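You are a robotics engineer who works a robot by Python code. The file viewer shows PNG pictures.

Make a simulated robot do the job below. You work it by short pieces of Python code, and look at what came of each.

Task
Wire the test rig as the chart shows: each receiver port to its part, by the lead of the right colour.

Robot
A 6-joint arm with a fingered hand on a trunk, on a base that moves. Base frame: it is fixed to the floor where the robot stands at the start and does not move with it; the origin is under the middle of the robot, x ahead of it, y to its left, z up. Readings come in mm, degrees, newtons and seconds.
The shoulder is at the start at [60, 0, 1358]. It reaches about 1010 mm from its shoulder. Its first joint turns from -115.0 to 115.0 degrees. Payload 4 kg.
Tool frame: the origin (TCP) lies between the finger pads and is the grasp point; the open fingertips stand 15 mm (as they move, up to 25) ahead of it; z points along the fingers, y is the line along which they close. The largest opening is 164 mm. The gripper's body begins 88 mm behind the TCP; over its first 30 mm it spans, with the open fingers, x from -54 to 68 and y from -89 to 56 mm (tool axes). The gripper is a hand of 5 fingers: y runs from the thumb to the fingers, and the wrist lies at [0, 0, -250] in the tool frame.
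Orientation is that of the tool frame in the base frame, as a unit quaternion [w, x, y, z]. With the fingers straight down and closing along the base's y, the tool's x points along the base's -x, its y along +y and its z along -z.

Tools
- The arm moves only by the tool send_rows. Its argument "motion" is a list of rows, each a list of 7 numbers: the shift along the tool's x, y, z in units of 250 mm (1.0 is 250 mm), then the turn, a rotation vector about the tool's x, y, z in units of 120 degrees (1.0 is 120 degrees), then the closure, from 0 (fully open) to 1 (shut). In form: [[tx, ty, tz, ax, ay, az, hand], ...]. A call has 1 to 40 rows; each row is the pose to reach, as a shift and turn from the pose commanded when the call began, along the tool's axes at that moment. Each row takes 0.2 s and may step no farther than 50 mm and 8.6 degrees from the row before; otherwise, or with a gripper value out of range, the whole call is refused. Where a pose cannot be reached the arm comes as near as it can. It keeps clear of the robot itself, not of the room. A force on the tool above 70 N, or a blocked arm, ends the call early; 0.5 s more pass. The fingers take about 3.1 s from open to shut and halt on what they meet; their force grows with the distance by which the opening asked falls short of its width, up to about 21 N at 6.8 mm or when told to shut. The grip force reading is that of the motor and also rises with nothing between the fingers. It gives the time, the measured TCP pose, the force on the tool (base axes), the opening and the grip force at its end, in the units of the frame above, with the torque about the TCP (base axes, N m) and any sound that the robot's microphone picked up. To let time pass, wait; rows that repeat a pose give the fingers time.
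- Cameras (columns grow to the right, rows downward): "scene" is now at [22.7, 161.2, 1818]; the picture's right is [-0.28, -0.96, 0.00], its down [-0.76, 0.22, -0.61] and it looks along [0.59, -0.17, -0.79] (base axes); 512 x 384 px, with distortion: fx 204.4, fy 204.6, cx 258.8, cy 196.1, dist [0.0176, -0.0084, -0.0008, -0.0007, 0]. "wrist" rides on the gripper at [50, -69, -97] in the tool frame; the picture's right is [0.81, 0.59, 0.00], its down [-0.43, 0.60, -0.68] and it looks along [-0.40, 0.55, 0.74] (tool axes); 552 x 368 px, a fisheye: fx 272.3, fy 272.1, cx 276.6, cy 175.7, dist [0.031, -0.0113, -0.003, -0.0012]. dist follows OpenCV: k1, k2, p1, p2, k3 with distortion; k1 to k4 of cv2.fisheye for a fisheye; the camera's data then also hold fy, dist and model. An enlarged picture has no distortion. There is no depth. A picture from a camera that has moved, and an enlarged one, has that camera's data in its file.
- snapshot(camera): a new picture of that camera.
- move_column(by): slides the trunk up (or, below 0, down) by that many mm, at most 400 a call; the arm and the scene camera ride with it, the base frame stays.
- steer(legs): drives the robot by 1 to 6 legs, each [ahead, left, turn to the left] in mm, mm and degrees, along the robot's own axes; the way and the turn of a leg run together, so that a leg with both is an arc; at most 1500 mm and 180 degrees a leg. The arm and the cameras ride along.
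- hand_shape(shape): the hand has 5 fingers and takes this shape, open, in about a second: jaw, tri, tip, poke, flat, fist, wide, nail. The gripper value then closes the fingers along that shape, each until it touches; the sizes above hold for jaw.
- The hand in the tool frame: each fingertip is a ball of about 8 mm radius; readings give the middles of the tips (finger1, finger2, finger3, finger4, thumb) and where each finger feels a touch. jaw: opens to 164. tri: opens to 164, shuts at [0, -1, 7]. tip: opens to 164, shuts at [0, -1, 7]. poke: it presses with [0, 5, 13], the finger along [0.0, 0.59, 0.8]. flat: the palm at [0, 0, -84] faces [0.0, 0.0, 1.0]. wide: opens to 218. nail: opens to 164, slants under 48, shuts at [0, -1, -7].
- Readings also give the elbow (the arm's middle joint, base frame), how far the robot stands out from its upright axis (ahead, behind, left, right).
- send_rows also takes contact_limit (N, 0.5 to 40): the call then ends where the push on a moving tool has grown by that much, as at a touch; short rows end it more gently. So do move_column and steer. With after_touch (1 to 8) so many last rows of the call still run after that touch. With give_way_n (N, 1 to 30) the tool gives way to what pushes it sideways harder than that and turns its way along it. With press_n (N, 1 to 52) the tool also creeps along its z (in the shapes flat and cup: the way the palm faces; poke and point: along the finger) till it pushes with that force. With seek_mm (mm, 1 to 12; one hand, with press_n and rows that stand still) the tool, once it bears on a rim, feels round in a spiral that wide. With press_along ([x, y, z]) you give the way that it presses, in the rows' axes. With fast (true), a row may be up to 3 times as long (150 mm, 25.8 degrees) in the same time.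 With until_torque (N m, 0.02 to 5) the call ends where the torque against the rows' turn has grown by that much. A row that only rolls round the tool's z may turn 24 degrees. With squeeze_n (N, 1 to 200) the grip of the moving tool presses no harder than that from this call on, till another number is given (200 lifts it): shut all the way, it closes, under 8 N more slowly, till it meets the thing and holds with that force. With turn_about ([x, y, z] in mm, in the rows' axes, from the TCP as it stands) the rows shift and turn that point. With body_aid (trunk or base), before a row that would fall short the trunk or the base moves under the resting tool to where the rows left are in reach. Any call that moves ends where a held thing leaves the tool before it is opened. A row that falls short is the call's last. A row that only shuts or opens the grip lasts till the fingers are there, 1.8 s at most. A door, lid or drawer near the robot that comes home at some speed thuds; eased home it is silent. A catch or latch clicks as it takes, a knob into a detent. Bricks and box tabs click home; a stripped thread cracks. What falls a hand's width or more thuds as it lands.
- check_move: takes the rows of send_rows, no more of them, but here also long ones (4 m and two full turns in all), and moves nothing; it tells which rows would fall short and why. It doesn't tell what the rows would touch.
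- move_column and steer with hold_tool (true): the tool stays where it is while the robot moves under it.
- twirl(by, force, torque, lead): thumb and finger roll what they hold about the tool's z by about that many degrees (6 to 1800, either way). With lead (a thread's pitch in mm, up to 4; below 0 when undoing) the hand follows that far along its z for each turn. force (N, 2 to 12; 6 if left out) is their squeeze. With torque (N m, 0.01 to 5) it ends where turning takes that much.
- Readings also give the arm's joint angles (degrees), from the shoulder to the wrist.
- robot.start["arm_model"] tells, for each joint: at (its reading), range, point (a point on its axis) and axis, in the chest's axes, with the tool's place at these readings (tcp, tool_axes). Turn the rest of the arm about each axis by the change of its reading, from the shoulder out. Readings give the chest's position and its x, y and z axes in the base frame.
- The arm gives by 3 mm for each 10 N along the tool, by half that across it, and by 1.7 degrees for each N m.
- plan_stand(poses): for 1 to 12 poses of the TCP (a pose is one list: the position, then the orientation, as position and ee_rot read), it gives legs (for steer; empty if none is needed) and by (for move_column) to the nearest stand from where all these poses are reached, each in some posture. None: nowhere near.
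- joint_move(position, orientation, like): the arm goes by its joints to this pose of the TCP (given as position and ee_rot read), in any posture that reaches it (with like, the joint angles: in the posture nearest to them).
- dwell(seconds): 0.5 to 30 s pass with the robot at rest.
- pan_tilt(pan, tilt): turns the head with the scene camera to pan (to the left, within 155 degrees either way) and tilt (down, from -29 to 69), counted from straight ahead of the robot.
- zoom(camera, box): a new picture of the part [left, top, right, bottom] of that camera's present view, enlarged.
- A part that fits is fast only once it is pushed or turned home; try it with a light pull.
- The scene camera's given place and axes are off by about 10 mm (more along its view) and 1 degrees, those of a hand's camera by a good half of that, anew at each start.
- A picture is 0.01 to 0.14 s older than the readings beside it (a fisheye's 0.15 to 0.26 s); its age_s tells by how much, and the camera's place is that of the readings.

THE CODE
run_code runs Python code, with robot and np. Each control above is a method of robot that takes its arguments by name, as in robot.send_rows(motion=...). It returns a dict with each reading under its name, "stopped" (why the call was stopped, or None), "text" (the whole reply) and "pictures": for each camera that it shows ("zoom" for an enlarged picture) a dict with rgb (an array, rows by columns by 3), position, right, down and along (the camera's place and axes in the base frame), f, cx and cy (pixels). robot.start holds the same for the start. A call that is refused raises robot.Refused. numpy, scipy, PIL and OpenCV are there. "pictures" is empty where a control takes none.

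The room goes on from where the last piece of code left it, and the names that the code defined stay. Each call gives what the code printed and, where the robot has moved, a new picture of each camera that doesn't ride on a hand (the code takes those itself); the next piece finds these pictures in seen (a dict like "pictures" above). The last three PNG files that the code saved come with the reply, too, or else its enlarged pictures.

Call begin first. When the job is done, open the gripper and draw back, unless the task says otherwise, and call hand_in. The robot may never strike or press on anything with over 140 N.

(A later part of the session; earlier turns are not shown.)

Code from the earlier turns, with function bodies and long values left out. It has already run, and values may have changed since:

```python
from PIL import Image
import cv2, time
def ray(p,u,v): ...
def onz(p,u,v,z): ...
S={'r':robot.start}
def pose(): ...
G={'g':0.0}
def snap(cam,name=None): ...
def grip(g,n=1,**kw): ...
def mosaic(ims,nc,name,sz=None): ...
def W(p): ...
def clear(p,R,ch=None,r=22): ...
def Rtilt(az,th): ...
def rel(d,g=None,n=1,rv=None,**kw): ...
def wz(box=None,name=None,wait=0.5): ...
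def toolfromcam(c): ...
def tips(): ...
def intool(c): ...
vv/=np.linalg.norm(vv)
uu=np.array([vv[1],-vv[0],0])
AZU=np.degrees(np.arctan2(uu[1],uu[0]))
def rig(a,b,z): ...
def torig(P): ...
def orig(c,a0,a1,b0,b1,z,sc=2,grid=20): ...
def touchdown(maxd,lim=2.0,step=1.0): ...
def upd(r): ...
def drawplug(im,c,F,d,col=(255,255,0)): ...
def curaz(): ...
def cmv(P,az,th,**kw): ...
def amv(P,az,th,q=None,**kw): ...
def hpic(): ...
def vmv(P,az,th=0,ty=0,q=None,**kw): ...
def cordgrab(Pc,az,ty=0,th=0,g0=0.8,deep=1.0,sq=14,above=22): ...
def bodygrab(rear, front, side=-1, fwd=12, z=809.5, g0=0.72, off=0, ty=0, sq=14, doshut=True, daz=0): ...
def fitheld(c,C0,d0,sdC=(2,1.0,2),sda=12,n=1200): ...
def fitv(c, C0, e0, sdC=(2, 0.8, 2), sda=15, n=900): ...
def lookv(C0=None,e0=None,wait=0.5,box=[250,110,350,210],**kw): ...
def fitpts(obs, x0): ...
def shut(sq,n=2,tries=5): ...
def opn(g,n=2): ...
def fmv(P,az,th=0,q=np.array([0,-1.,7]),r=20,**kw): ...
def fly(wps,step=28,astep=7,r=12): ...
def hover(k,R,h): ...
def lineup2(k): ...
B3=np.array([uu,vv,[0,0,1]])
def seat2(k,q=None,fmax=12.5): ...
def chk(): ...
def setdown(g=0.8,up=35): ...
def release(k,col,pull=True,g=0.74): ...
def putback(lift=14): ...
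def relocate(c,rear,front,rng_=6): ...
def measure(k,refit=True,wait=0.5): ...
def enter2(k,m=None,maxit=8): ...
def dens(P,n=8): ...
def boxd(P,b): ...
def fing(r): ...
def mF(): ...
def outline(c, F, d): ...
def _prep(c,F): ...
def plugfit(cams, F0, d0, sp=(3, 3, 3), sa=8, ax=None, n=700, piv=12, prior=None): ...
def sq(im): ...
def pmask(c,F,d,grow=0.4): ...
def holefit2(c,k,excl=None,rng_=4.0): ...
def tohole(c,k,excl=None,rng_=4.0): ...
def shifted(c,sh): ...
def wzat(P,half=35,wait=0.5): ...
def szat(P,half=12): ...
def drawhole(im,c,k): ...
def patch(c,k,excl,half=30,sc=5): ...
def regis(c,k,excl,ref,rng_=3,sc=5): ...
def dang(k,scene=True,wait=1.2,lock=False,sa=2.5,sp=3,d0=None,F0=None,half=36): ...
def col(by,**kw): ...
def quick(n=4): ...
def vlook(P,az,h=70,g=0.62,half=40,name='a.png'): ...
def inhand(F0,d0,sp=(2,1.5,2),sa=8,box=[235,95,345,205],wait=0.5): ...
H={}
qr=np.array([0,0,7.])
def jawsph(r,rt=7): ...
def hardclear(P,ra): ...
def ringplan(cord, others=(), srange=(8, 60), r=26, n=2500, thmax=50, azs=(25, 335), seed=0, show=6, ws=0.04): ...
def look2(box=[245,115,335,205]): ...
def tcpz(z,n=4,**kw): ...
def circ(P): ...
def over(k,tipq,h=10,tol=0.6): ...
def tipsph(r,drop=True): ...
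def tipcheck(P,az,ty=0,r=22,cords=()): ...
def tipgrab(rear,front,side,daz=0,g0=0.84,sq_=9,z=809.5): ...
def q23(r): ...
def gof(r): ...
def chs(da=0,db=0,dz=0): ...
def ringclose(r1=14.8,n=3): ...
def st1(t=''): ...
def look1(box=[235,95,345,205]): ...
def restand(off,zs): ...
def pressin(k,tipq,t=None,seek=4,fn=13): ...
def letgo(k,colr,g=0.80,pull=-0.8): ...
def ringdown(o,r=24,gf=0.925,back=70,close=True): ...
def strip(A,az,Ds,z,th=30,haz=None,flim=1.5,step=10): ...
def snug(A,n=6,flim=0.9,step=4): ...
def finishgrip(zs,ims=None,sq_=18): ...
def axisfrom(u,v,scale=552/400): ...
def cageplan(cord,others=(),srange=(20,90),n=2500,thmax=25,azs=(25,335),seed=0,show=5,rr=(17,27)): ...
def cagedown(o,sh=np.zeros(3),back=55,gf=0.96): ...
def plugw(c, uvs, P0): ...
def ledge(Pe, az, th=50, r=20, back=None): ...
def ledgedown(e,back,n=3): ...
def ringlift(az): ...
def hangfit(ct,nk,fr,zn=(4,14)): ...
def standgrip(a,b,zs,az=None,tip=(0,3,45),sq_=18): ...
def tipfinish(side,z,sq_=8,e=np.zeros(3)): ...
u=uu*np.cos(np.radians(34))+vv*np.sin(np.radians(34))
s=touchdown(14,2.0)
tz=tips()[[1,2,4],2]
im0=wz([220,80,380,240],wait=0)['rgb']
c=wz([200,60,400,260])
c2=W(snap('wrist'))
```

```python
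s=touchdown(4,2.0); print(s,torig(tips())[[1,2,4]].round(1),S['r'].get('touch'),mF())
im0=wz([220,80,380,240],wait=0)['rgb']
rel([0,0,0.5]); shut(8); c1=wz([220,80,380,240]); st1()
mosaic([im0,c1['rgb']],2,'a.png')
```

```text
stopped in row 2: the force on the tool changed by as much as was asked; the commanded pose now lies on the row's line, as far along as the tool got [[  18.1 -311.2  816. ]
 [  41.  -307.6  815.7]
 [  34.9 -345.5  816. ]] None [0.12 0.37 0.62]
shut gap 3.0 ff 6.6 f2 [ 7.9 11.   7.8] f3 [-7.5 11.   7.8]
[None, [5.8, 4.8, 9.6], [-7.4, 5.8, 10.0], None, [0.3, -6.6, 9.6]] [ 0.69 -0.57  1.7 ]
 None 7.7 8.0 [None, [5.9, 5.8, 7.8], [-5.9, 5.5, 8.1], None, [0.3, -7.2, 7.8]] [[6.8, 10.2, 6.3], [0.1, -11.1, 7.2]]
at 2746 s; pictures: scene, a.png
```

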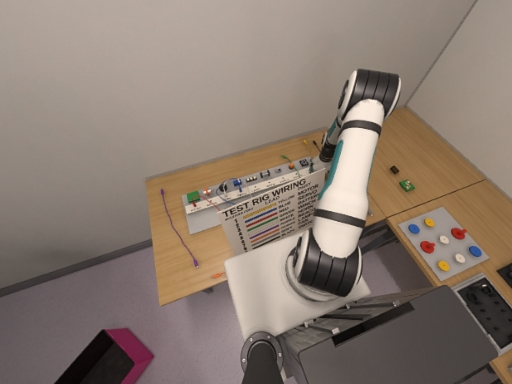

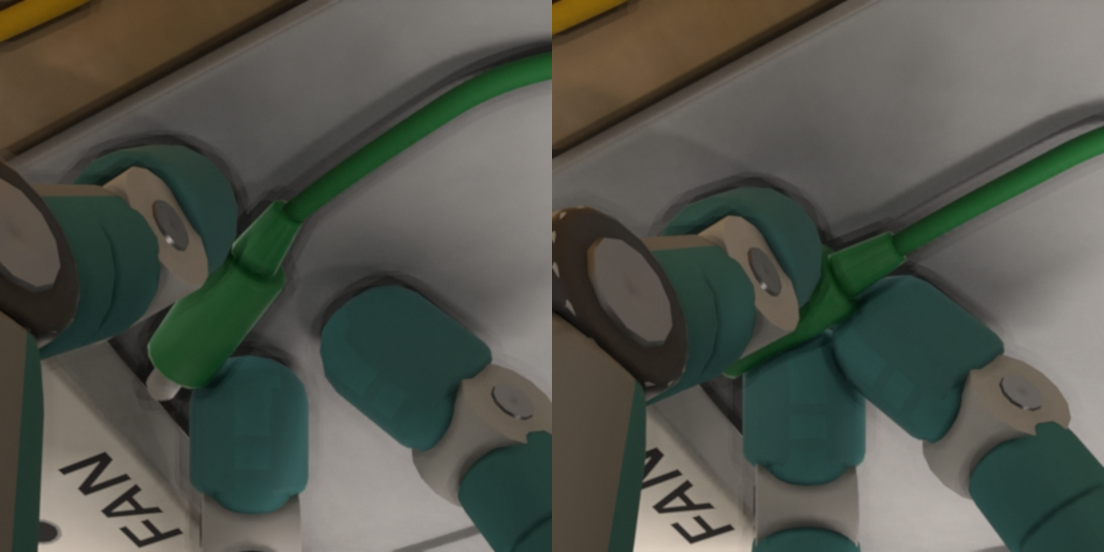

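```python
r=rel(-uu*3+[0,0,3],n=2); r=rel([0,0,24],n=5); print(r['stopped']); st1()
im=inhand([-14,-1,9],[-1,0,0])
c2=W(snap('wrist'))
mosaic([im,cv2.resize(c2['rgb'],(828,552))[:, 138:690]],2,'a.png')
print(H['F'],H['d'])
```

```text
None
 None 7.7 7.8 [None, [5.7, 7.0, 8.3], [-6.1, 5.6, 8.4], None, [-0.5, -7.4, 7.8]] [[7.5, 9.8, 5.7], [0.4, -11.9, 6.8]]
in hand: centre [-4.6 -4.   6.3] pitch -8.0 d [-0.98 -0.17 -0.14] inl 11 gap 7.7 ff 8.3
[-16.34  -6.1    4.6 ] [-0.98 -0.17 -0.14]
at 2748 s; pictures: scene, a.png
```

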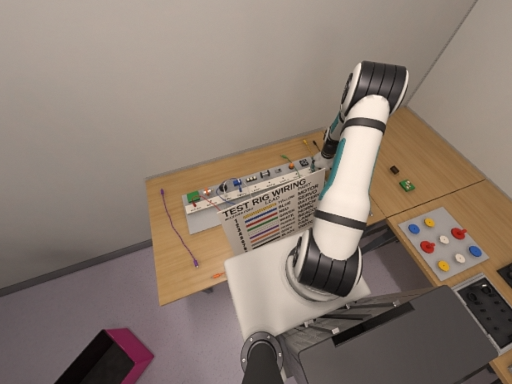

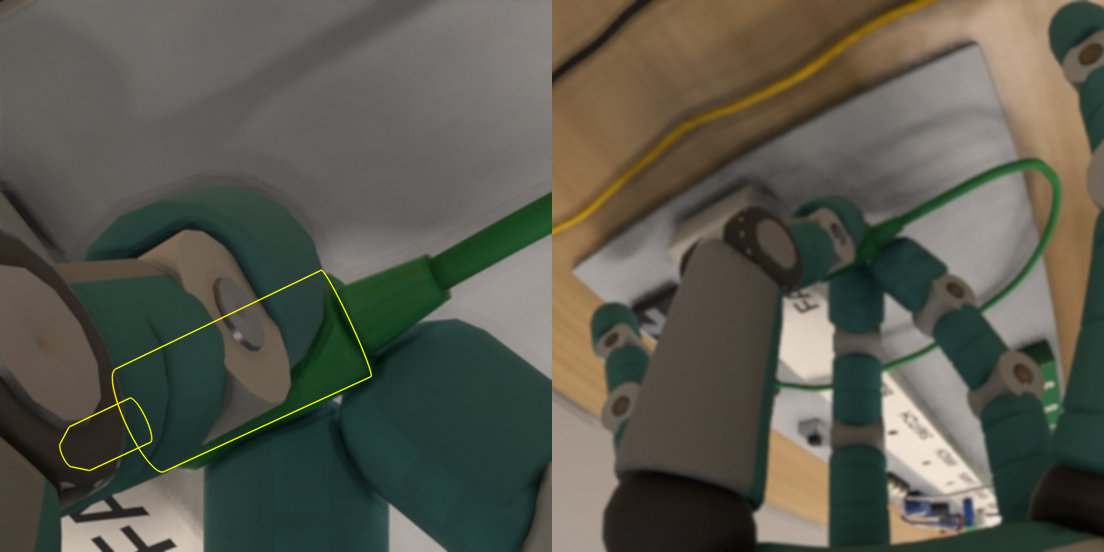

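```python
qrear=np.array([7.2,-1.5,7.5])
print(torig(pose()[0]+pose()[1]@qrear))
r=tcpz(pose()[0][2]+10,3)
vmv(rig(60,-328,852),272,0,0,qrear,step=10,astep=3)
c=wz([200,60,400,260]); p,R=toolfromcam(c); print(torig(p+R@qrear))
im=orig(c,30,110,-370,-290,825.8,552/80,10)
mosaic([c['rgb'],im[:552,:552]],2,'a.png'); st1()
```

```text
[  22.17 -327.59  841.51]
[  60.   -327.71  853.37]
 None 7.7 8.3 [None, [5.9, 5.1, 8.3], [-6.3, 5.1, 8.0], None, [0.3, -7.7, 8.6]] [[7.9, 10.1, 5.7], [0.4, -11.9, 6.8]]
at 2752 s; pictures: scene, a.png
```

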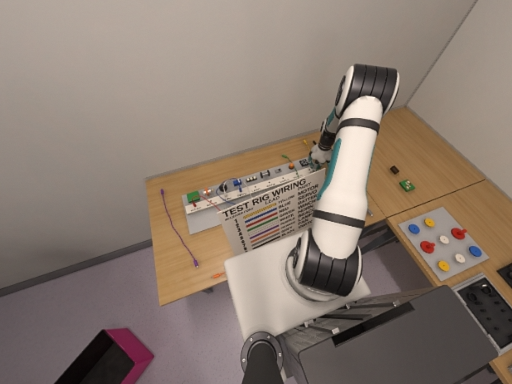

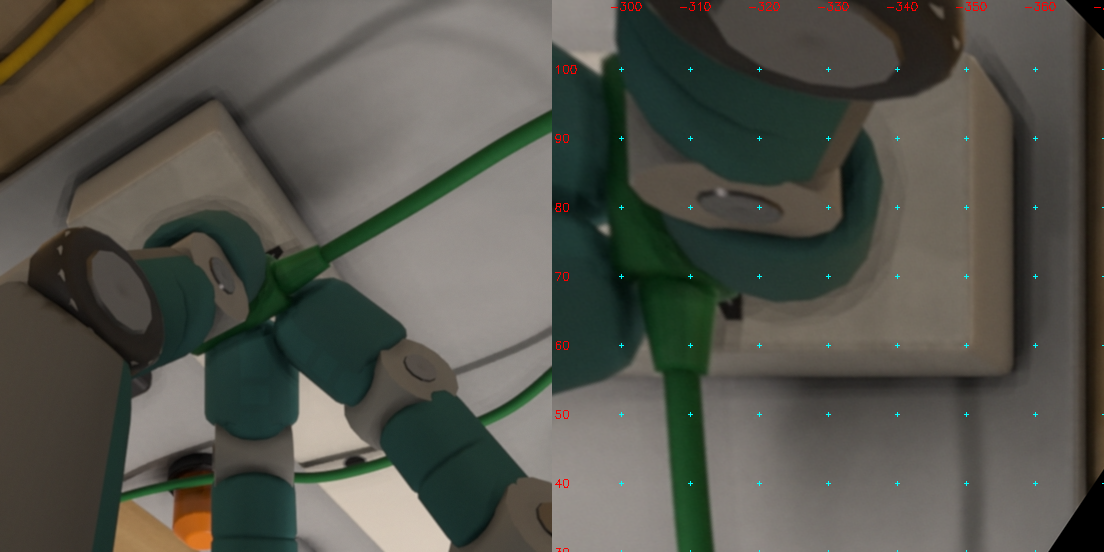

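```python
rel(-uu*0.8+[0,0,-12],n=4); s=touchdown(12,2.0); print(s is not None,torig(tips())[[1,2,4]].round(1),mF()); ims=[wz([220,80,380,240],wait=0)['rgb']]
for g in (0.93,0.90,0.88): opn(g,1)
upd(robot.dwell(seconds=1.0)); ims.append(wz([220,80,380,240],wait=0)['rgb']); st1()
mosaic(ims,2,'a.png')
```

```text
True [[  60.7 -316.9  835.5]
 [  75.1 -317.1  833.2]
 [  68.2 -339.2  834.2]] [-0.35  0.31  0.91]
 None 19.5 0.0 None [[10.1, 15.4, 5.7], [-0.1, -17.0, 5.6]]
at 2762 s; pictures: scene, a.png
```

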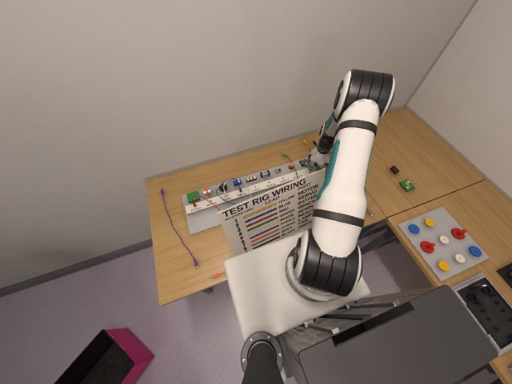

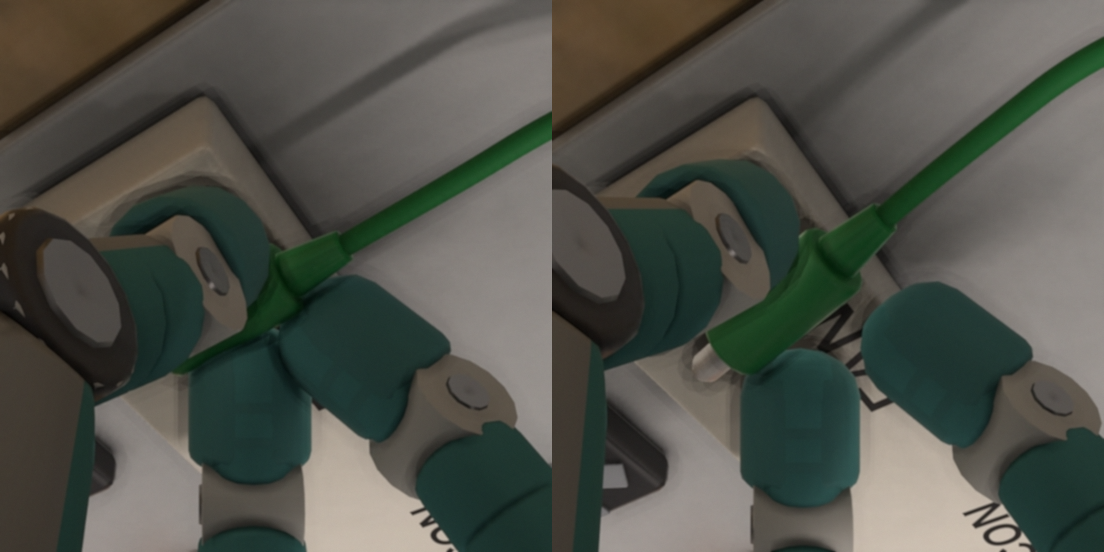

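```python
rel([0,0,1.0]); 
for g in (0.86,0.84): opn(g,1)
upd(robot.dwell(seconds=1.0)); ims=[wz([220,80,380,240],wait=0)['rgb']]
c=wz([200,60,400,260]); im=orig(c,30,110,-370,-290,831.8,552/80,10)
mosaic(ims+[im[:552,:552]],2,'a.png')
```

```text
at 2765 s; pictures: scene, a.png
```

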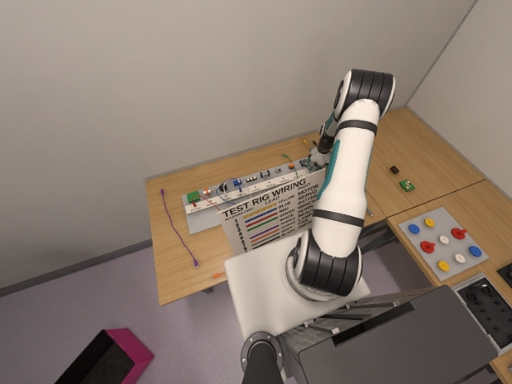

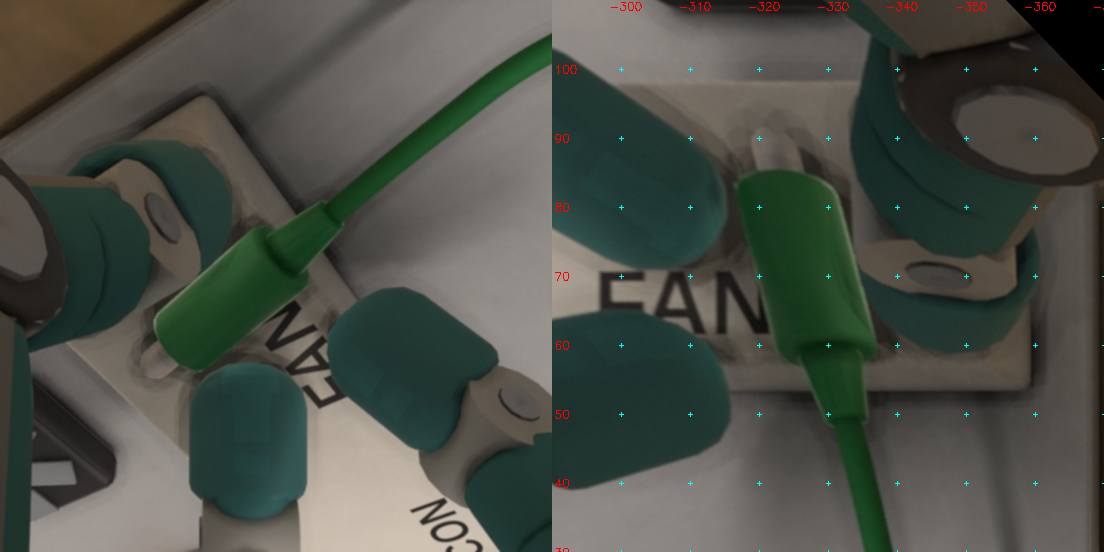

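```python
c_a=c
r=rel([0,0,25],n=6); rel([0,0,60],n=4)
c_b=wzat(rig(55,-330,830),45)
upd(robot.hand_shape(shape='jaw')); G['g']=0.0
c_c=wzat(rig(40,-330,830),90)
mosaic([c_b['rgb'],c_c['rgb']],2,'a.png')
Pn=rig(49.5,-333,831.8); d0=rig(82,-323.5,831.8)-rig(59,-330.5,831.8); d0/=np.linalg.norm(d0)
F,d,inl=plugfit([c_a,c_b],rig(82,-323.5,831.8),d0,sp=(2,2,2),sa=8)
print(torig(F),torig(F-24*d),torig(F-33*d),B3@d,inl)
mosaic([drawplug(c_a['rgb'].copy(),c_a,F,d),drawplug(c_b['rgb'].copy(),c_b,F,d),c_c['rgb']],3,'a.png',(460,460))
```

```text
[  82.03 -324.61  832.35] [  58.76 -330.48  831.62] [  50.04 -332.68  831.35] [0.97 0.24 0.03] 47
at 2770 s; pictures: scene, a.png
```

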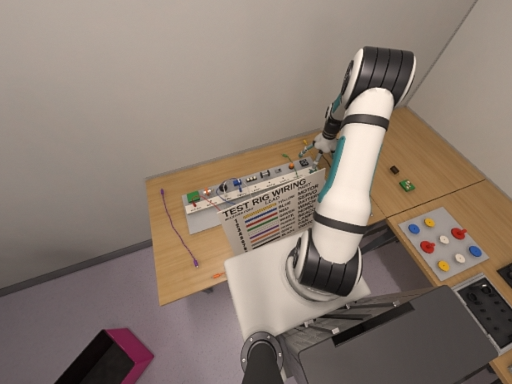

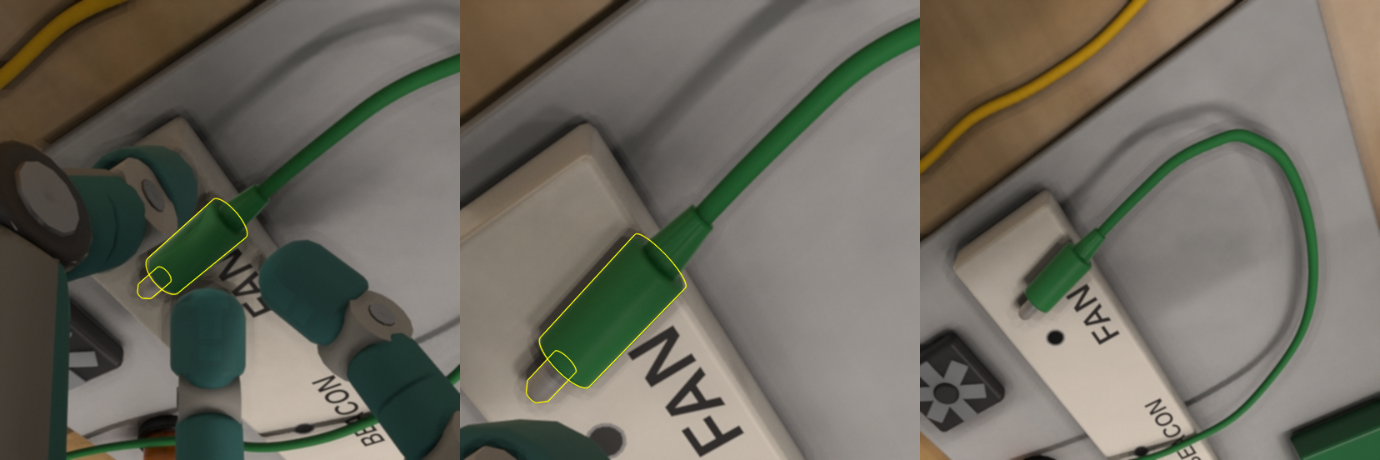

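```python
dg_=d.copy(); NK=F-33*d; Pe=NK-2*d; Pe[2]=NK[2]-8; print(torig(Pe))
im=ledge(Pe,14,th=50,r=21); Image.fromarray(im).save('a.png')
```

```text
[  48.1  -333.17  823.35]
{'q': array([ 55.,  62., 104.,  98.,  46.,  18.]), 'm': 34.6, 'chart': 98.0, 'wall': 275.0, 'table': 15.2}
rest [ -0.24  -0.51 -22.67]
at 2788 s; pictures: scene, a.png
```

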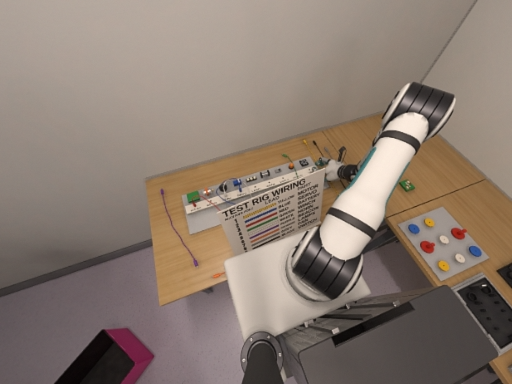

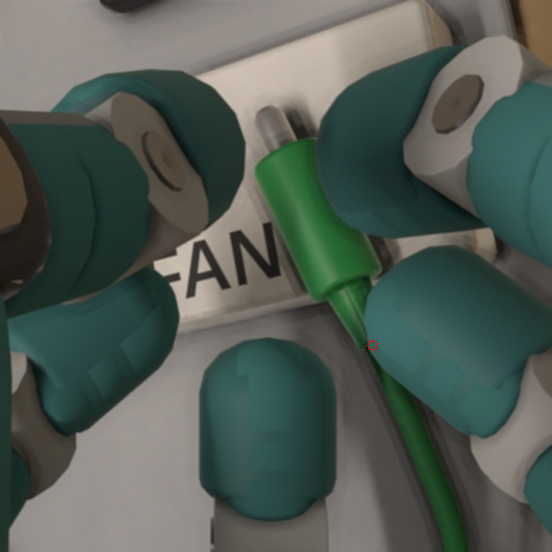

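```python
im=ledgedown(H['e'],-dg_*np.array([1,1,0])); Image.fromarray(im).save('a.png'); print(torig(tips()).round(1))
```

```text
True 2.2 [-0.4  -0.07  0.95] [None, [15.2, 12.9, 14.9], None, None, None]
False 0.8 [0.12 0.01 0.22] None
[[  66.5 -351.1  843.1]
 [  47.5 -347.2  825.3]
 [  42.4 -321.3  823.8]
 [  57.2 -309.7  843.6]
 [  69.9 -328.2  855.7]]
at 2794 s; pictures: scene, a.png
```

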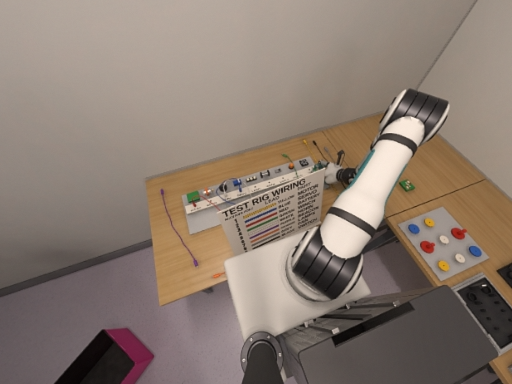

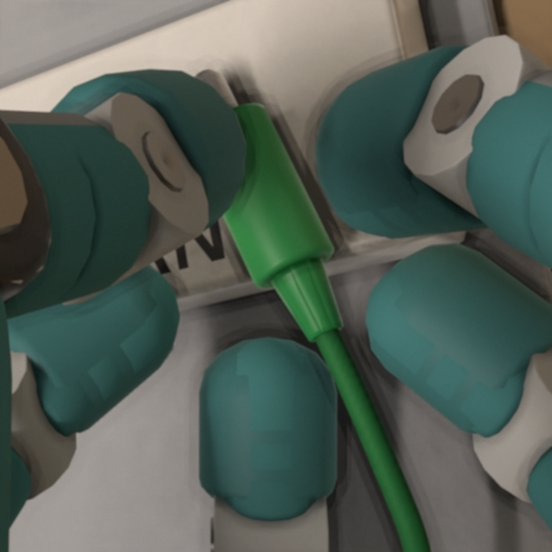

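```python
def ringlift(az,fw=np.zeros(3)):
    ims=[]; R=pose()[1]; r0=90-83*G['g']; upd(robot.send_rows(motion=[[0,0,0,0,0,0,G['g']]],squeeze_n=3))
    rel(R@(q23(r0)-q23(13.5))+[0,0,0.5]+fw,g=gof(13.5),n=4); upd(robot.dwell(seconds=0.5)); st1('closed'); print(mF()); ims.append(wz([235,95,345,205],wait=0)['rgb'])
    zt=pose()[0][2]+14
    for tr in range(3):
        if not tcpz(zt,5)['stopped']: break
    st1('lifted'); ims.append(wz([235,95,345,205])['rgb']); zt+=30
    for tr in range(3):
        if not tcpz(zt,6)['stopped']: break
    P=pose()[0]+pose()[1]@qr; vmv(P+[0,0,12],az,25,0,qr,astep=4); vmv(P+[0,0,18],az,0,0,qr,astep=4); st1('upright'); ims.append(wz([235,95,345,205])['rgb'])
    mosaic(ims,3,'a.png',(420,420))
ringlift(14,dg_*np.array([2,2,0]))
```

```text
closed None 16.3 2.9 [None, [4.6, 6.4, 4.1], [-5.8, 5.3, 3.7], None, [-0.1, -7.3, 7.5]] [[7.6, 10.5, 4.4], [0.2, -13.1, 5.7]]
[-0.33 -0.14  0.33]
lifted None 15.7 3.7 [None, [4.8, 4.6, 4.4], None, None, None] [[7.6, 10.5, 4.4], [0.2, -13.1, 5.7]]
upright None 11.9 0.0 None [[9.5, 11.1, 6.2], [0.1, -13.8, 7.3]]
at 2805 s; pictures: scene, a.png
```

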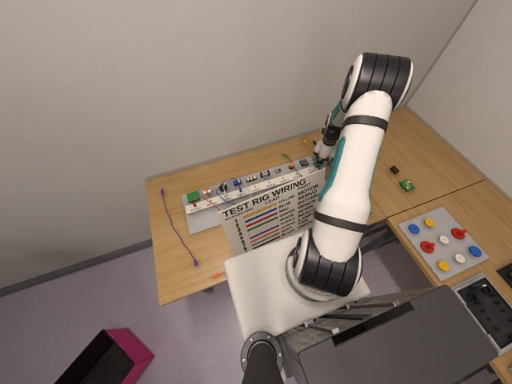

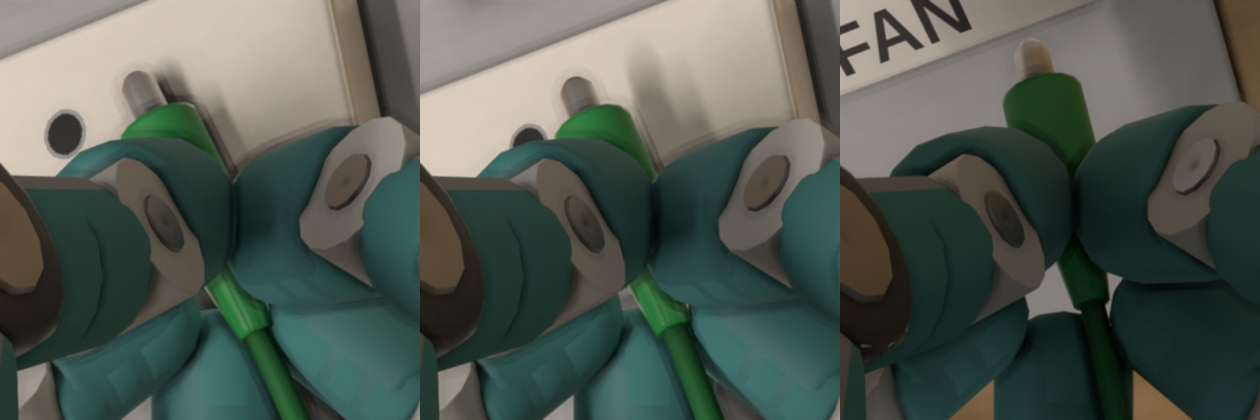

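```python
c=wz([235,95,345,205]); ct=intool(c); Image.fromarray(c['rgb']).save('a.png')
hangfit(ct,(328,398),(266,125),zn=(0,12))
print(torig(pose()[0]))
s_=szat(pose()[0]+[0,0,-20],14)
```

```text
[ 3.5 -0.6  0. ] [  7.8 -19.   37.5] [ 0.1  -0.44  0.89]
[2.6 1.  2. ] [  7.4 -18.5  38.9] [ 0.11 -0.46  0.88]
[1.7 2.5 4. ] [  7.1 -18.   40.3] [ 0.13 -0.49  0.86]
[0.9 4.1 6. ] [  6.7 -17.5  41.5] [ 0.14 -0.51  0.85]
[-0.   5.7  8. ] [  6.5 -17.1  42.7] [ 0.15 -0.54  0.83]
[-0.9  7.2 10. ] [  6.2 -16.8  43.7] [ 0.17 -0.57  0.8 ]
[-1.7  8.8 12. ] [  6.  -16.5  44.6] [ 0.18 -0.6   0.78]
[  53.46 -331.46  899.6 ]
at 2808 s; pictures: scene, a.png, b.png
```

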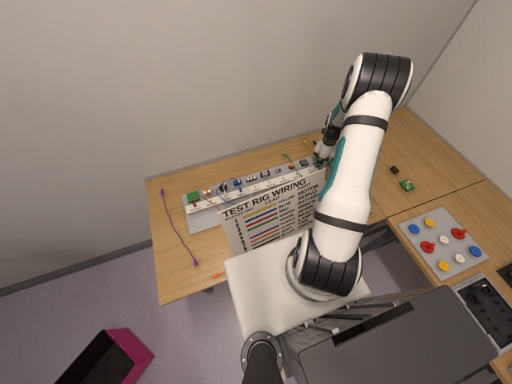

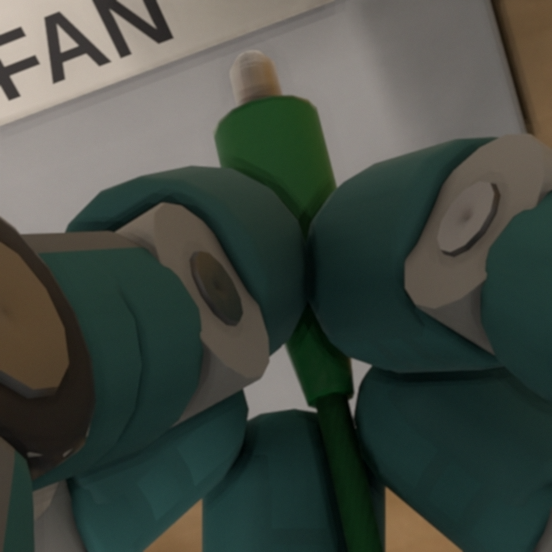

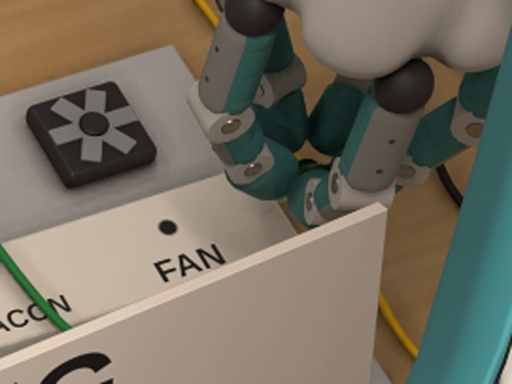

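```python
standgrip(76,-328,825.8,14,tip=(6.7,-17.0,42))
```

```text
False 32.1 [-0.09  0.2  -0.05] None
shut gap 4.4 ff 4.9 f2 [ 6.1  8.1 11.4] f3 [-7.8  8.   8.3]
[[2.7, -1.7, 9.4], None, [-6.0, 3.0, 9.7], [-10.5, -5.9, 13.6], [-2.0, -12.5, 13.0]] [1.36 0.1  3.5 ]
held None 4.3 4.4 [None, None, [-7.1, 1.3, 9.6], None, None] [[5.4, 7.1, 10.7], [0.4, -12.4, 6.5]]
Traceback (most recent call last):
  File "code406", line 1, in <module>
    standgrip(76,-328,825.8,14,tip=(6.7,-17.0,42))
    ~~~~~~~~~^^^^^^^^^^^^^^^^^^^^^^^^^^^^^^^^^^^^^
  File "code376", line 8, in standgrip
    ims.append(wz([245,115,335,205])['rgb']); finishgrip(zs,ims,sq_)
                                              ~~~~~~~~~~^^^^^^^^^^^^
  File "code356", line 14, in finishgrip
    assert S['r'].get('touch') and sum(t is not None for t in S['r']['touch'])>=4
           ^^^^^^^^^^^^^^^^^^^^^^^^^^^^^^^^^^^^^^^^^^^^^^^^^^^^^^^^^^^^^^^^^^^^^^
AssertionError
at 2823 s; pictures: scene, a.png
```

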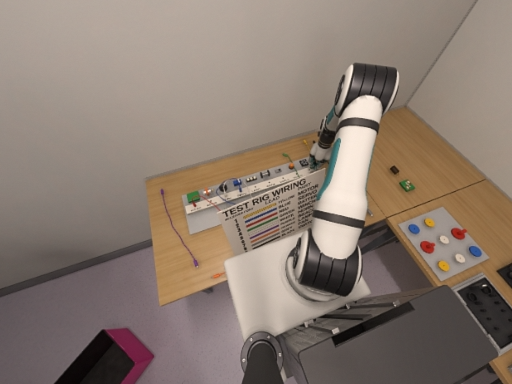

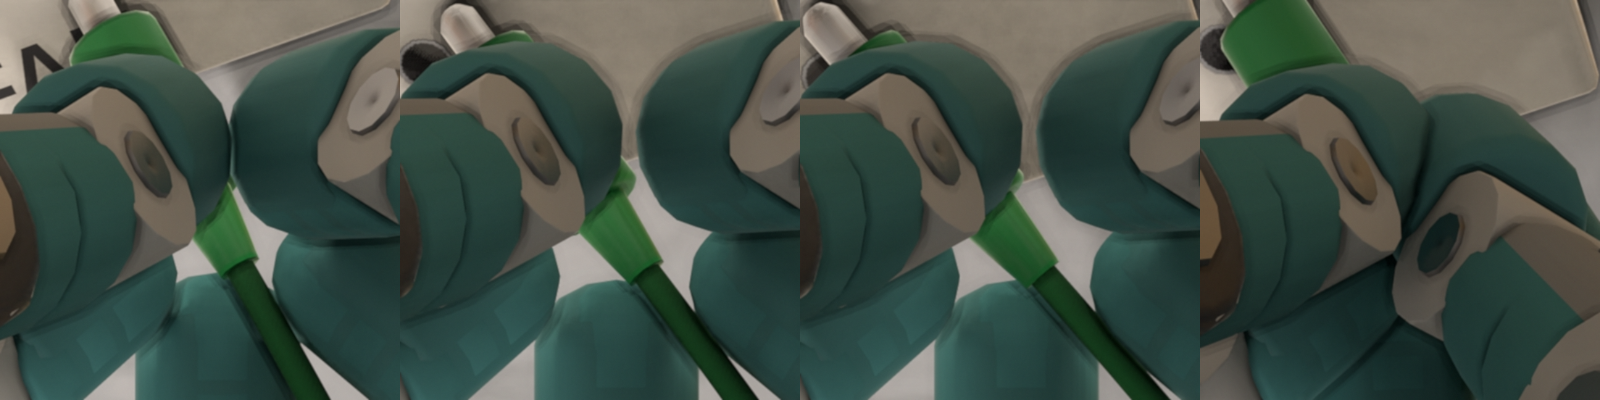

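```python
c=wz([215,65,365,215]); c2=W(snap('wrist')); print(np.array(S['r']['fingertips']),S['r'].get('touch'),torig(pose()[0]))
mosaic([c['rgb'],cv2.resize(c2['rgb'],(828,552))[:, 138:690]],2,'a.png')
s_=szat(pose()[0]+[0,0,-10],20)
```

```text
[[  4.8  -2.9  10.3]
 [  5.4   7.1  10.7]
 [ -9.4   6.4   7.3]
 [ -9.   -2.7   5.4]
 [  0.4 -12.4   6.5]] [None, None, [-7.3, 2.3, 9.8], None, None] [  72.83 -327.46  867.2 ]
at 2823 s; pictures: scene, a.png, b.png
```

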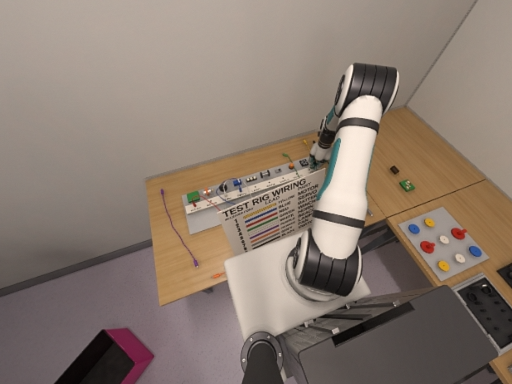

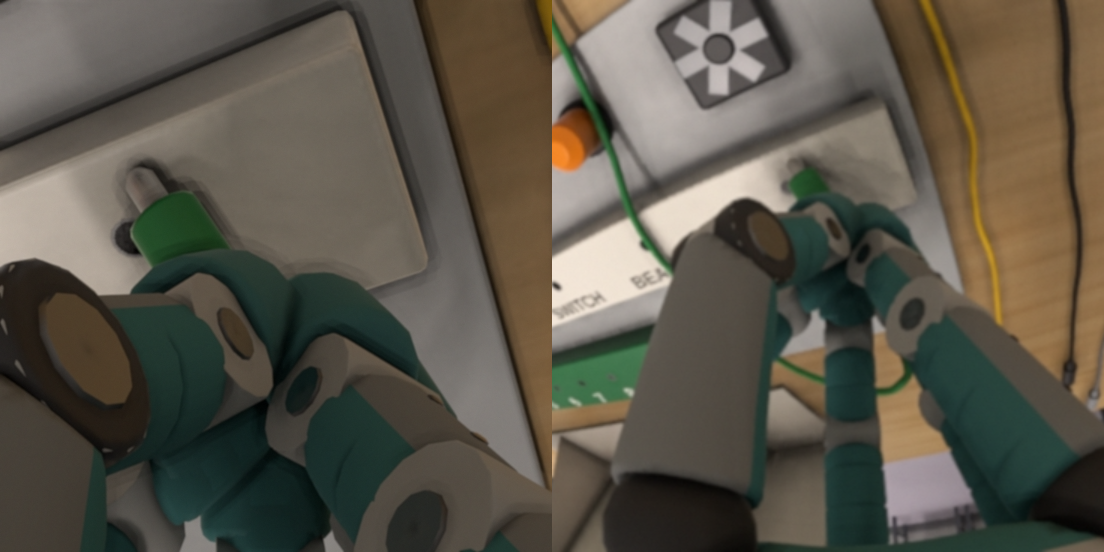

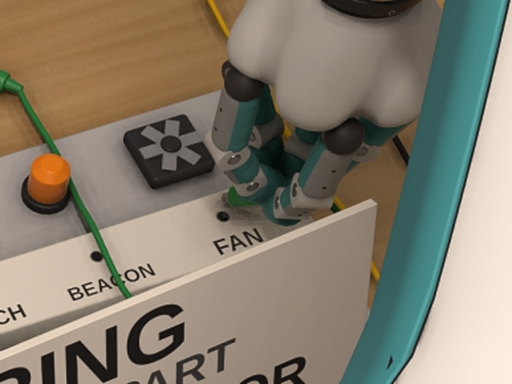

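```python
ob=[(c,138,172,8.5),(c,168,222,0)]
for cc,u,v in [(c,137,172),(c,170,222)]:
    o,r_=ray(cc,u,v); print([torig(o+r_*(z-o[2])/r_[2]).round(1).tolist() for z in (828,832,836,840)])
o,r_=ray(s_,225,190); print([torig(o+r_*(z-o[2])/r_[2]).round(1).tolist() for z in (828,832,836,840)])
print(torig(tips()).round(1))
s2=szat(rig(85,-315,835),8)
```

```text
[[97.8, -311.1, 828.0], [99.6, -312.3, 832.0], [101.3, -313.5, 836.0], [103.1, -314.7, 840.0]]
[[87.5, -312.2, 828.0], [89.5, -313.4, 832.0], [91.6, -314.6, 836.0], [93.6, -315.7, 840.0]]
[[100.5, -313.1, 828.0], [97.9, -310.8, 832.0], [95.4, -308.6, 836.0], [92.8, -306.3, 840.0]]
[[  76.8 -331.4  856.9]
 [  67.2 -334.4  856.5]
 [  64.4 -319.8  859.9]
 [  73.3 -318.1  861.8]
 [  85.  -324.9  860.7]]
at 2823 s; pictures: b.png
```

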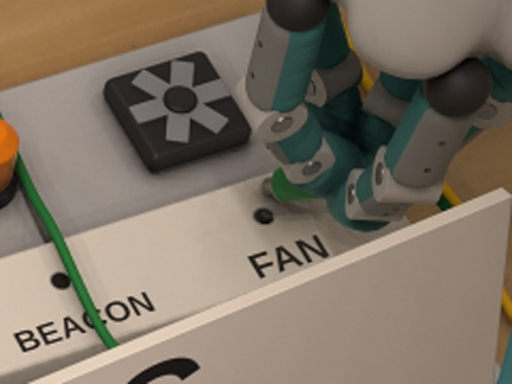

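```python
for az in (14,25,40,60,90):
    for th in (-20,-30,-40):
        R=Rtilt(AZU+az,th); print(az,th,clear(rig(76,-328,860)-R@qr,R,r=14))
```

```text
14 -20 {'q': array([ 28.,  64.,  73., -16.,  59., 147.]), 'm': 21.8, 'chart': 148.0, 'wall': 143.0, 'table': 47.2}
14 -30 {'q': array([ 26.,  71.,  62., -20.,  72., 150.]), 'm': 8.9, 'chart': 147.0, 'wall': 106.0, 'table': 45.0}
14 -40 {'q': array([ 24.,  80.,  48., -24.,  86., 150.]), 'm': -4.9, 'chart': 101.0, 'wall': 71.0, 'table': 43.0}
25 -20 {'q': array([ 27.,  62.,  76., -19.,  55., 140.]), 'm': 25.6, 'chart': 148.0, 'wall': 140.0, 'table': 47.2}
25 -30 {'q': array([ 25.,  68.,  68., -25.,  67., 144.]), 'm': 14.3, 'chart': 150.0, 'wall': 115.0, 'table': 45.0}
25 -40 {'q': array([ 22.,  75.,  57., -29.,  79., 146.]), 'm': 2.4, 'chart': 124.0, 'wall': 81.0, 'table': 43.0}
40 -20 {'q': array([ 26.,  60.,  82., -25.,  49., 131.]), 'm': 31.6, 'chart': 143.0, 'wall': 144.0, 'table': 47.2}
40 -30 {'q': array([ 23.,  64.,  76., -32.,  59., 138.]), 'm': 22.4, 'chart': 151.0, 'wall': 133.0, 'table': 45.0}
40 -40 {'q': array([ 20.,  70.,  69., -37.,  69., 142.]), 'm': 12.5, 'chart': 150.0, 'wall': 104.0, 'table': 43.0}
60 -20 {'q': array([ 26.,  56.,  89., -32.,  41., 119.]), 'm': 40.5, 'chart': 132.0, 'wall': 160.0, 'table': 47.2}
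60 -30 {'q': array([ 22.,  59.,  87., -43.,  47., 131.]), 'm': 33.9, 'chart': 139.0, 'wall': 154.0, 'table': 45.0}
60 -40 {'q': array([ 18.,  63.,  83., -50.,  55., 139.]), 'm': 25.9, 'chart': 143.0, 'wall': 148.0, 'table': 43.0}
90 -20 {'q': array([ 27.,  52.,  99., -43.,  26., 101.]), 'm': 48.1, 'chart': 102.0, 'wall': 205.0, 'table': 47.2}
90 -30 {'q': array([ 23.,  53., 101., -67.,  30., 127.]), 'm': 44.8, 'chart': 100.0, 'wall': 205.0, 'table': 45.0}
90 -40 {'q': array([ 19.,  56., 102., -81.,  38., 144.]), 'm': 27.6, 'chart': 96.0, 'wall': 205.0, 'table': 43.0}
at 2823 s; pictures: none, as the robot has not moved
```

```python
r=rel([0,0,18],n=5); print(r['stopped']); ims=[wz([235,95,345,205])['rgb']]
vmv(rig(72,-327,884),22,-15,0,qr,astep=4); vmv(rig(72,-327,884),22,-30,0,qr,astep=4); st1()
c=wz([235,95,345,205]); ims.append(c['rgb']); mosaic(ims,2,'a.png')
s_=szat(rig(72,-327,865),12)
```

```text
None
 None 4.1 5.1 [None, None, [-8.0, 1.3, 10.4], None, None] [[5.4, 7.1, 10.7], [0.4, -12.4, 6.5]]
at 2828 s; pictures: scene, a.png, b.png
```

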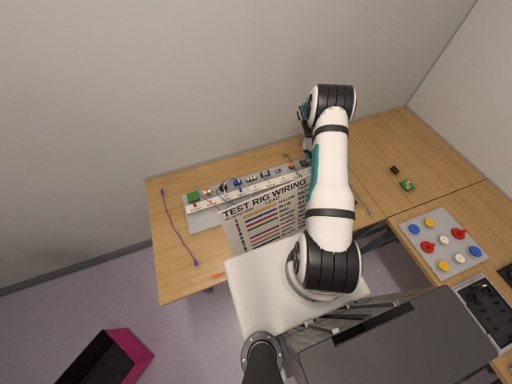

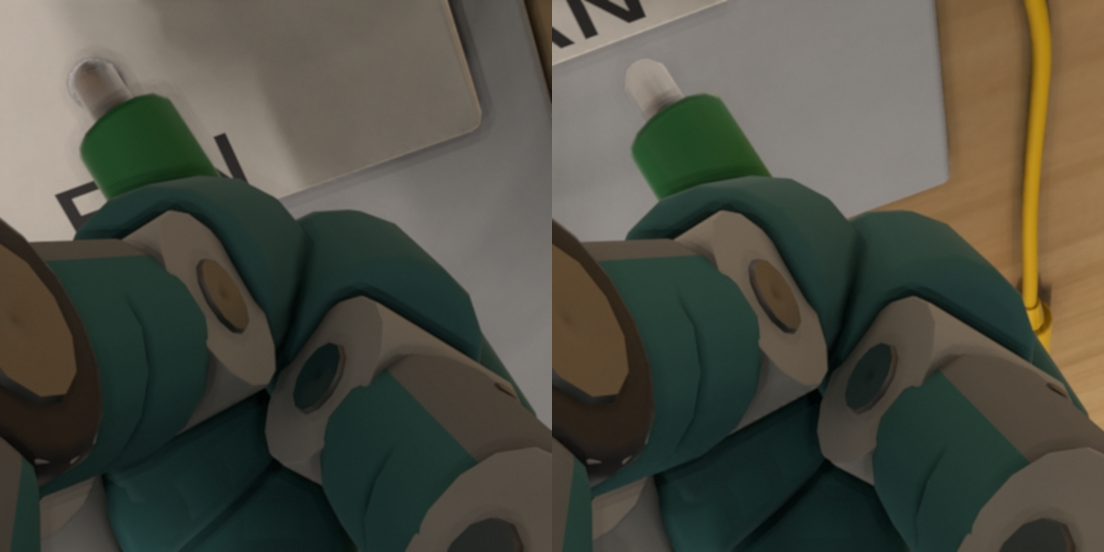

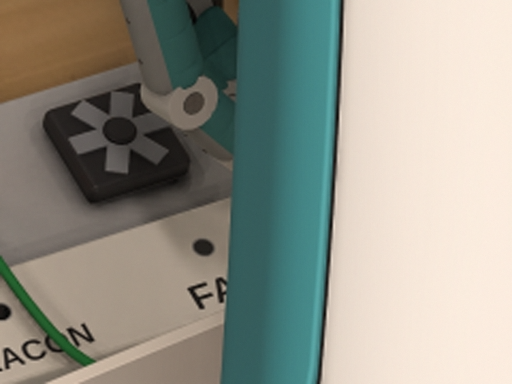

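```python
tq=np.array([-9.2,-28.8,37.2]); R=pose()[1]; print(torig(pose()[0]+R@tq))
vmv(rig(80,-325,833),22,-32,0,tq,step=8,astep=4); ims=[wz([235,95,345,205])['rgb']]
upd(robot.send_rows(motion=[[0,0,0,0,0,0,0.93]]*2,squeeze_n=3)); G['g']=0.93; upd(robot.dwell(seconds=1)); st1()
c=wz([235,95,345,205]); ims.append(c['rgb']); mosaic(ims,2,'a.png')
```

```text
[  76.08 -315.18  843.44]
 None 11.0 0.1 None [[8.3, 11.2, 6.0], [-0.1, -13.0, 6.4]]
at 2833 s; pictures: scene, a.png
```

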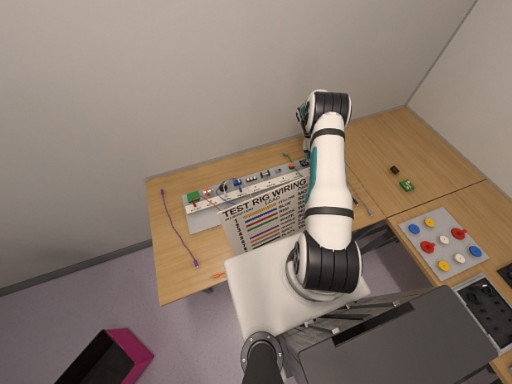

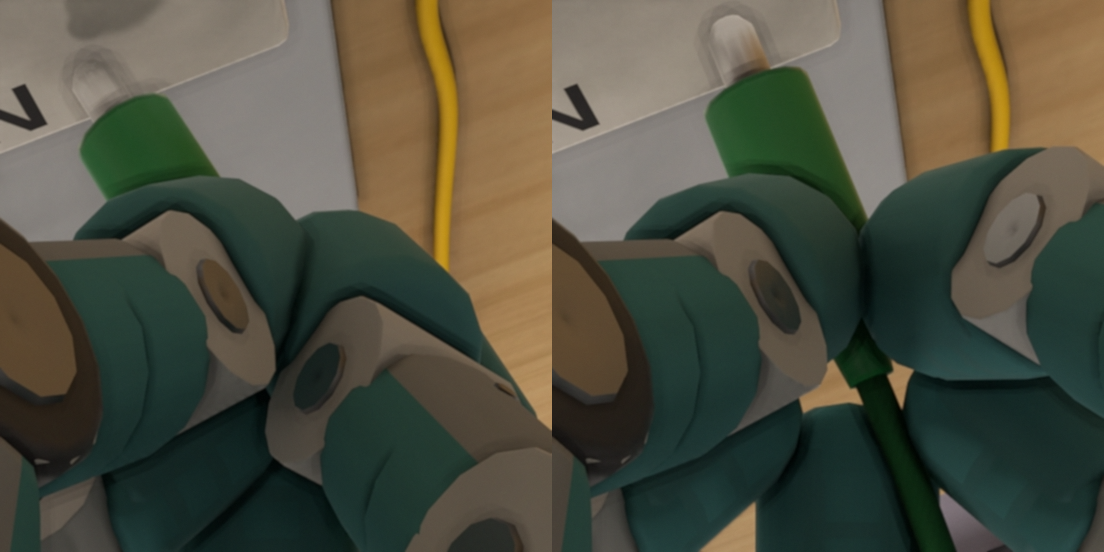

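```python
def hangfit2(c,nk,tp,zn=(0,12),L=41):
    ct=intool(c); p,R=toolfromcam(c); o,r1=ray(ct,*nk); o,r2=ray(ct,*tp); out=[]
    for z in np.arange(zn[0],zn[1]+0.1,2):
        N=o+r1*(z-o[2])/r1[2]; b_=(o-N)@r2; t=-b_+np.sqrt(max(0,b_*b_-((o-N)@(o-N)-L**2))); T=o+r2*t; d=(T-N)/L
        print('neck',N.round(1),'tip',T.round(1),'d',d.round(2),'| world tip',torig(p+R@T).round(1),'dir',(B3@R@d).round(2)); out.append((N,T))
    return out
o_=hangfit2(c,(318,375),(183,22),zn=(2,14))
```

```text
neck [ 3.5 -2.2  2. ] tip [  5.5 -28.5  33.4] d [ 0.05 -0.64  0.77] | world tip [  88.1 -337.3  836.6] dir [ 0.15  0.   -0.99]
neck [ 2.6 -0.7  4. ] tip [  5.2 -28.2  34.4] d [ 0.06 -0.67  0.74] | world tip [  87.2 -337.3  836. ] dir [ 0.19  0.   -0.98]
neck [1.8 0.8 6. ] tip [  5.  -27.9  35.2] d [ 0.08 -0.7   0.71] | world tip [  86.5 -337.3  835.5] dir [ 0.23  0.01 -0.97]
neck [0.9 2.3 8. ] tip [  4.8 -27.6  35.8] d [ 0.1  -0.73  0.68] | world tip [  85.9 -337.3  835.1] dir [ 0.28  0.01 -0.96]
neck [ 0.1  3.8 10. ] tip [  4.7 -27.5  36. ] d [ 0.11 -0.76  0.64] | world tip [  85.7 -337.3  834.9] dir [ 0.33  0.01 -0.94]
neck [-0.8  5.3 12. ] tip [  4.8 -27.6  35.8] d [ 0.14 -0.8   0.58] | world tip [  85.9 -337.3  835. ] dir [ 0.4   0.01 -0.92]
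neck [-1.6  6.8 14. ] tip [  5.3 -28.2  34.1] d [ 0.17 -0.85  0.49] | world tip [  87.4 -337.3  836.1] dir [ 0.49  0.02 -0.87]
at 2833 s; pictures: none, as the robot has not moved
```

```python
tq=np.array([4.8,-27.6,35.8])
vmv(rig(78,-326,832),28,-38,0,tq,step=8,astep=3); ims=[wz([235,95,345,205])['rgb']]
for dz in (-5,-3,-3):
    rel([0,0,dz],n=3); ims.append(wz([235,95,345,205])['rgb']); print(torig(pose()[0]+pose()[1]@qr),mF(),S['r'].get('touch'))
mosaic(ims,4,'a.png',(400,400))
```

```text
[  72.54 -323.93  865.7 ] [-0.   -0.1   1.35] None
[  72.55 -322.08  862.5 ] [-0.32  0.2   0.72] [None, None, None, None, [-0.7, -8.8, 10.5]]
[  72.84 -322.15  859.3 ] [-0.47  0.34  0.91] [None, [2.4, 7.7, 5.6], [-2.1, 7.6, 5.1], None, [0.4, -9.0, 10.8]]
at 2839 s; pictures: scene, a.png
```

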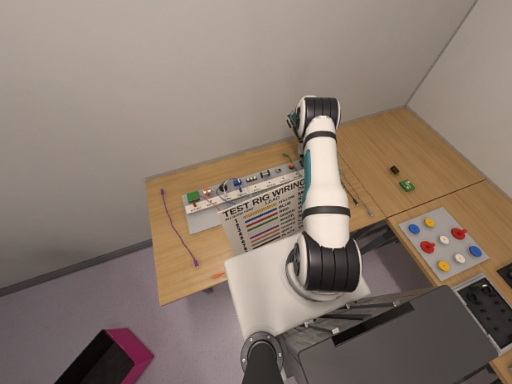

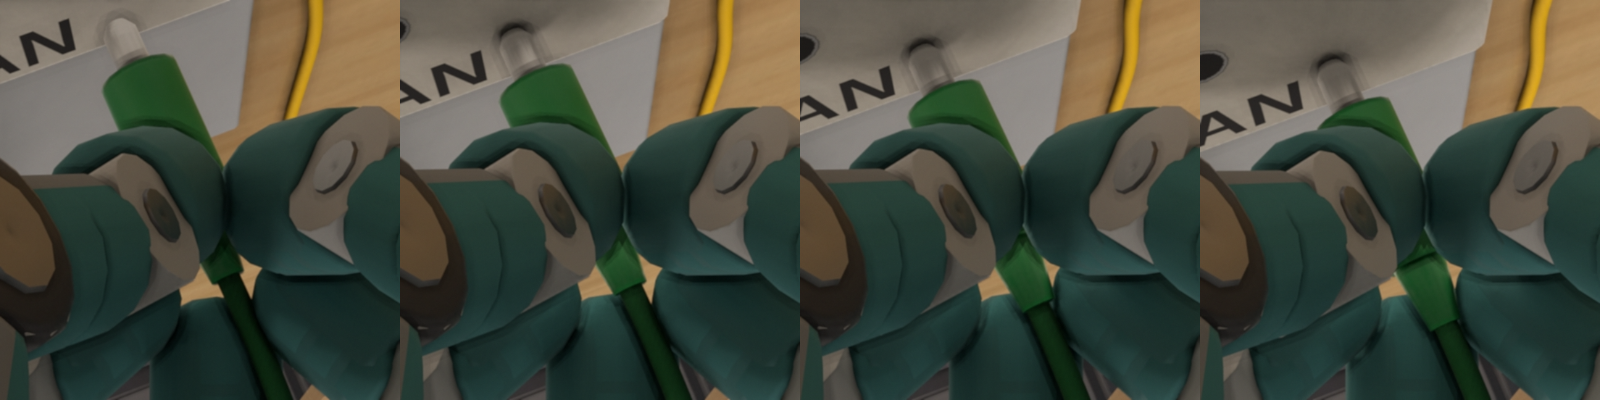

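```python
c=wz([235,95,345,205]); Image.fromarray(c['rgb']).save('a.png'); p,R=toolfromcam(c)
Pp=onz(c,182,98,828.3); print(torig(Pp),torig(p+R@qr),R.T@(Pp-p))
o_=hangfit2(c,(330,442),(182,98),zn=(-6,6),L=39.5)
```

```text
[  77.   -321.75  828.3 ] [  72.22 -322.6   860.07] [  1.5  -23.2   29.19]
neck [ 3.1 -0.4 -6. ] tip [  3.  -25.   24.9] d [-0.   -0.62  0.78] | world tip [  81.3 -321.2  830.5] dir [ 0.01  0.01 -1.  ]
neck [ 2.2  1.2 -4. ] tip [  2.7 -24.6  25.9] d [ 0.01 -0.65  0.76] | world tip [  80.3 -321.3  830.1] dir [ 0.05  0.01 -1.  ]
neck [ 1.3  2.9 -2. ] tip [  2.4 -24.3  26.6] d [ 0.03 -0.69  0.72] | world tip [  79.6 -321.4  829.7] dir [ 0.1   0.02 -0.99]
neck [ 0.4  4.6 -0. ] tip [  2.2 -24.1  27.1] d [ 0.05 -0.73  0.69] | world tip [  79.1 -321.5  829.4] dir [ 0.15  0.03 -0.99]
neck [-0.6  6.3  2. ] tip [  2.2 -24.1  27.2] d [ 0.07 -0.77  0.64] | world tip [  79.  -321.5  829.4] dir [ 0.22  0.04 -0.97]
neck [-1.5  7.9  4. ] tip [  2.5 -24.4  26.3] d [ 0.1  -0.82  0.56] | world tip [  79.9 -321.3  829.8] dir [ 0.31  0.05 -0.95]
neck [-2.4  9.6  6. ] tip [  3.6 -25.8  23.1] d [ 0.15 -0.9   0.43] | world tip [  83.1 -320.9  831.5] dir [ 0.46  0.07 -0.89]
at 2840 s; pictures: scene, a.png
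```

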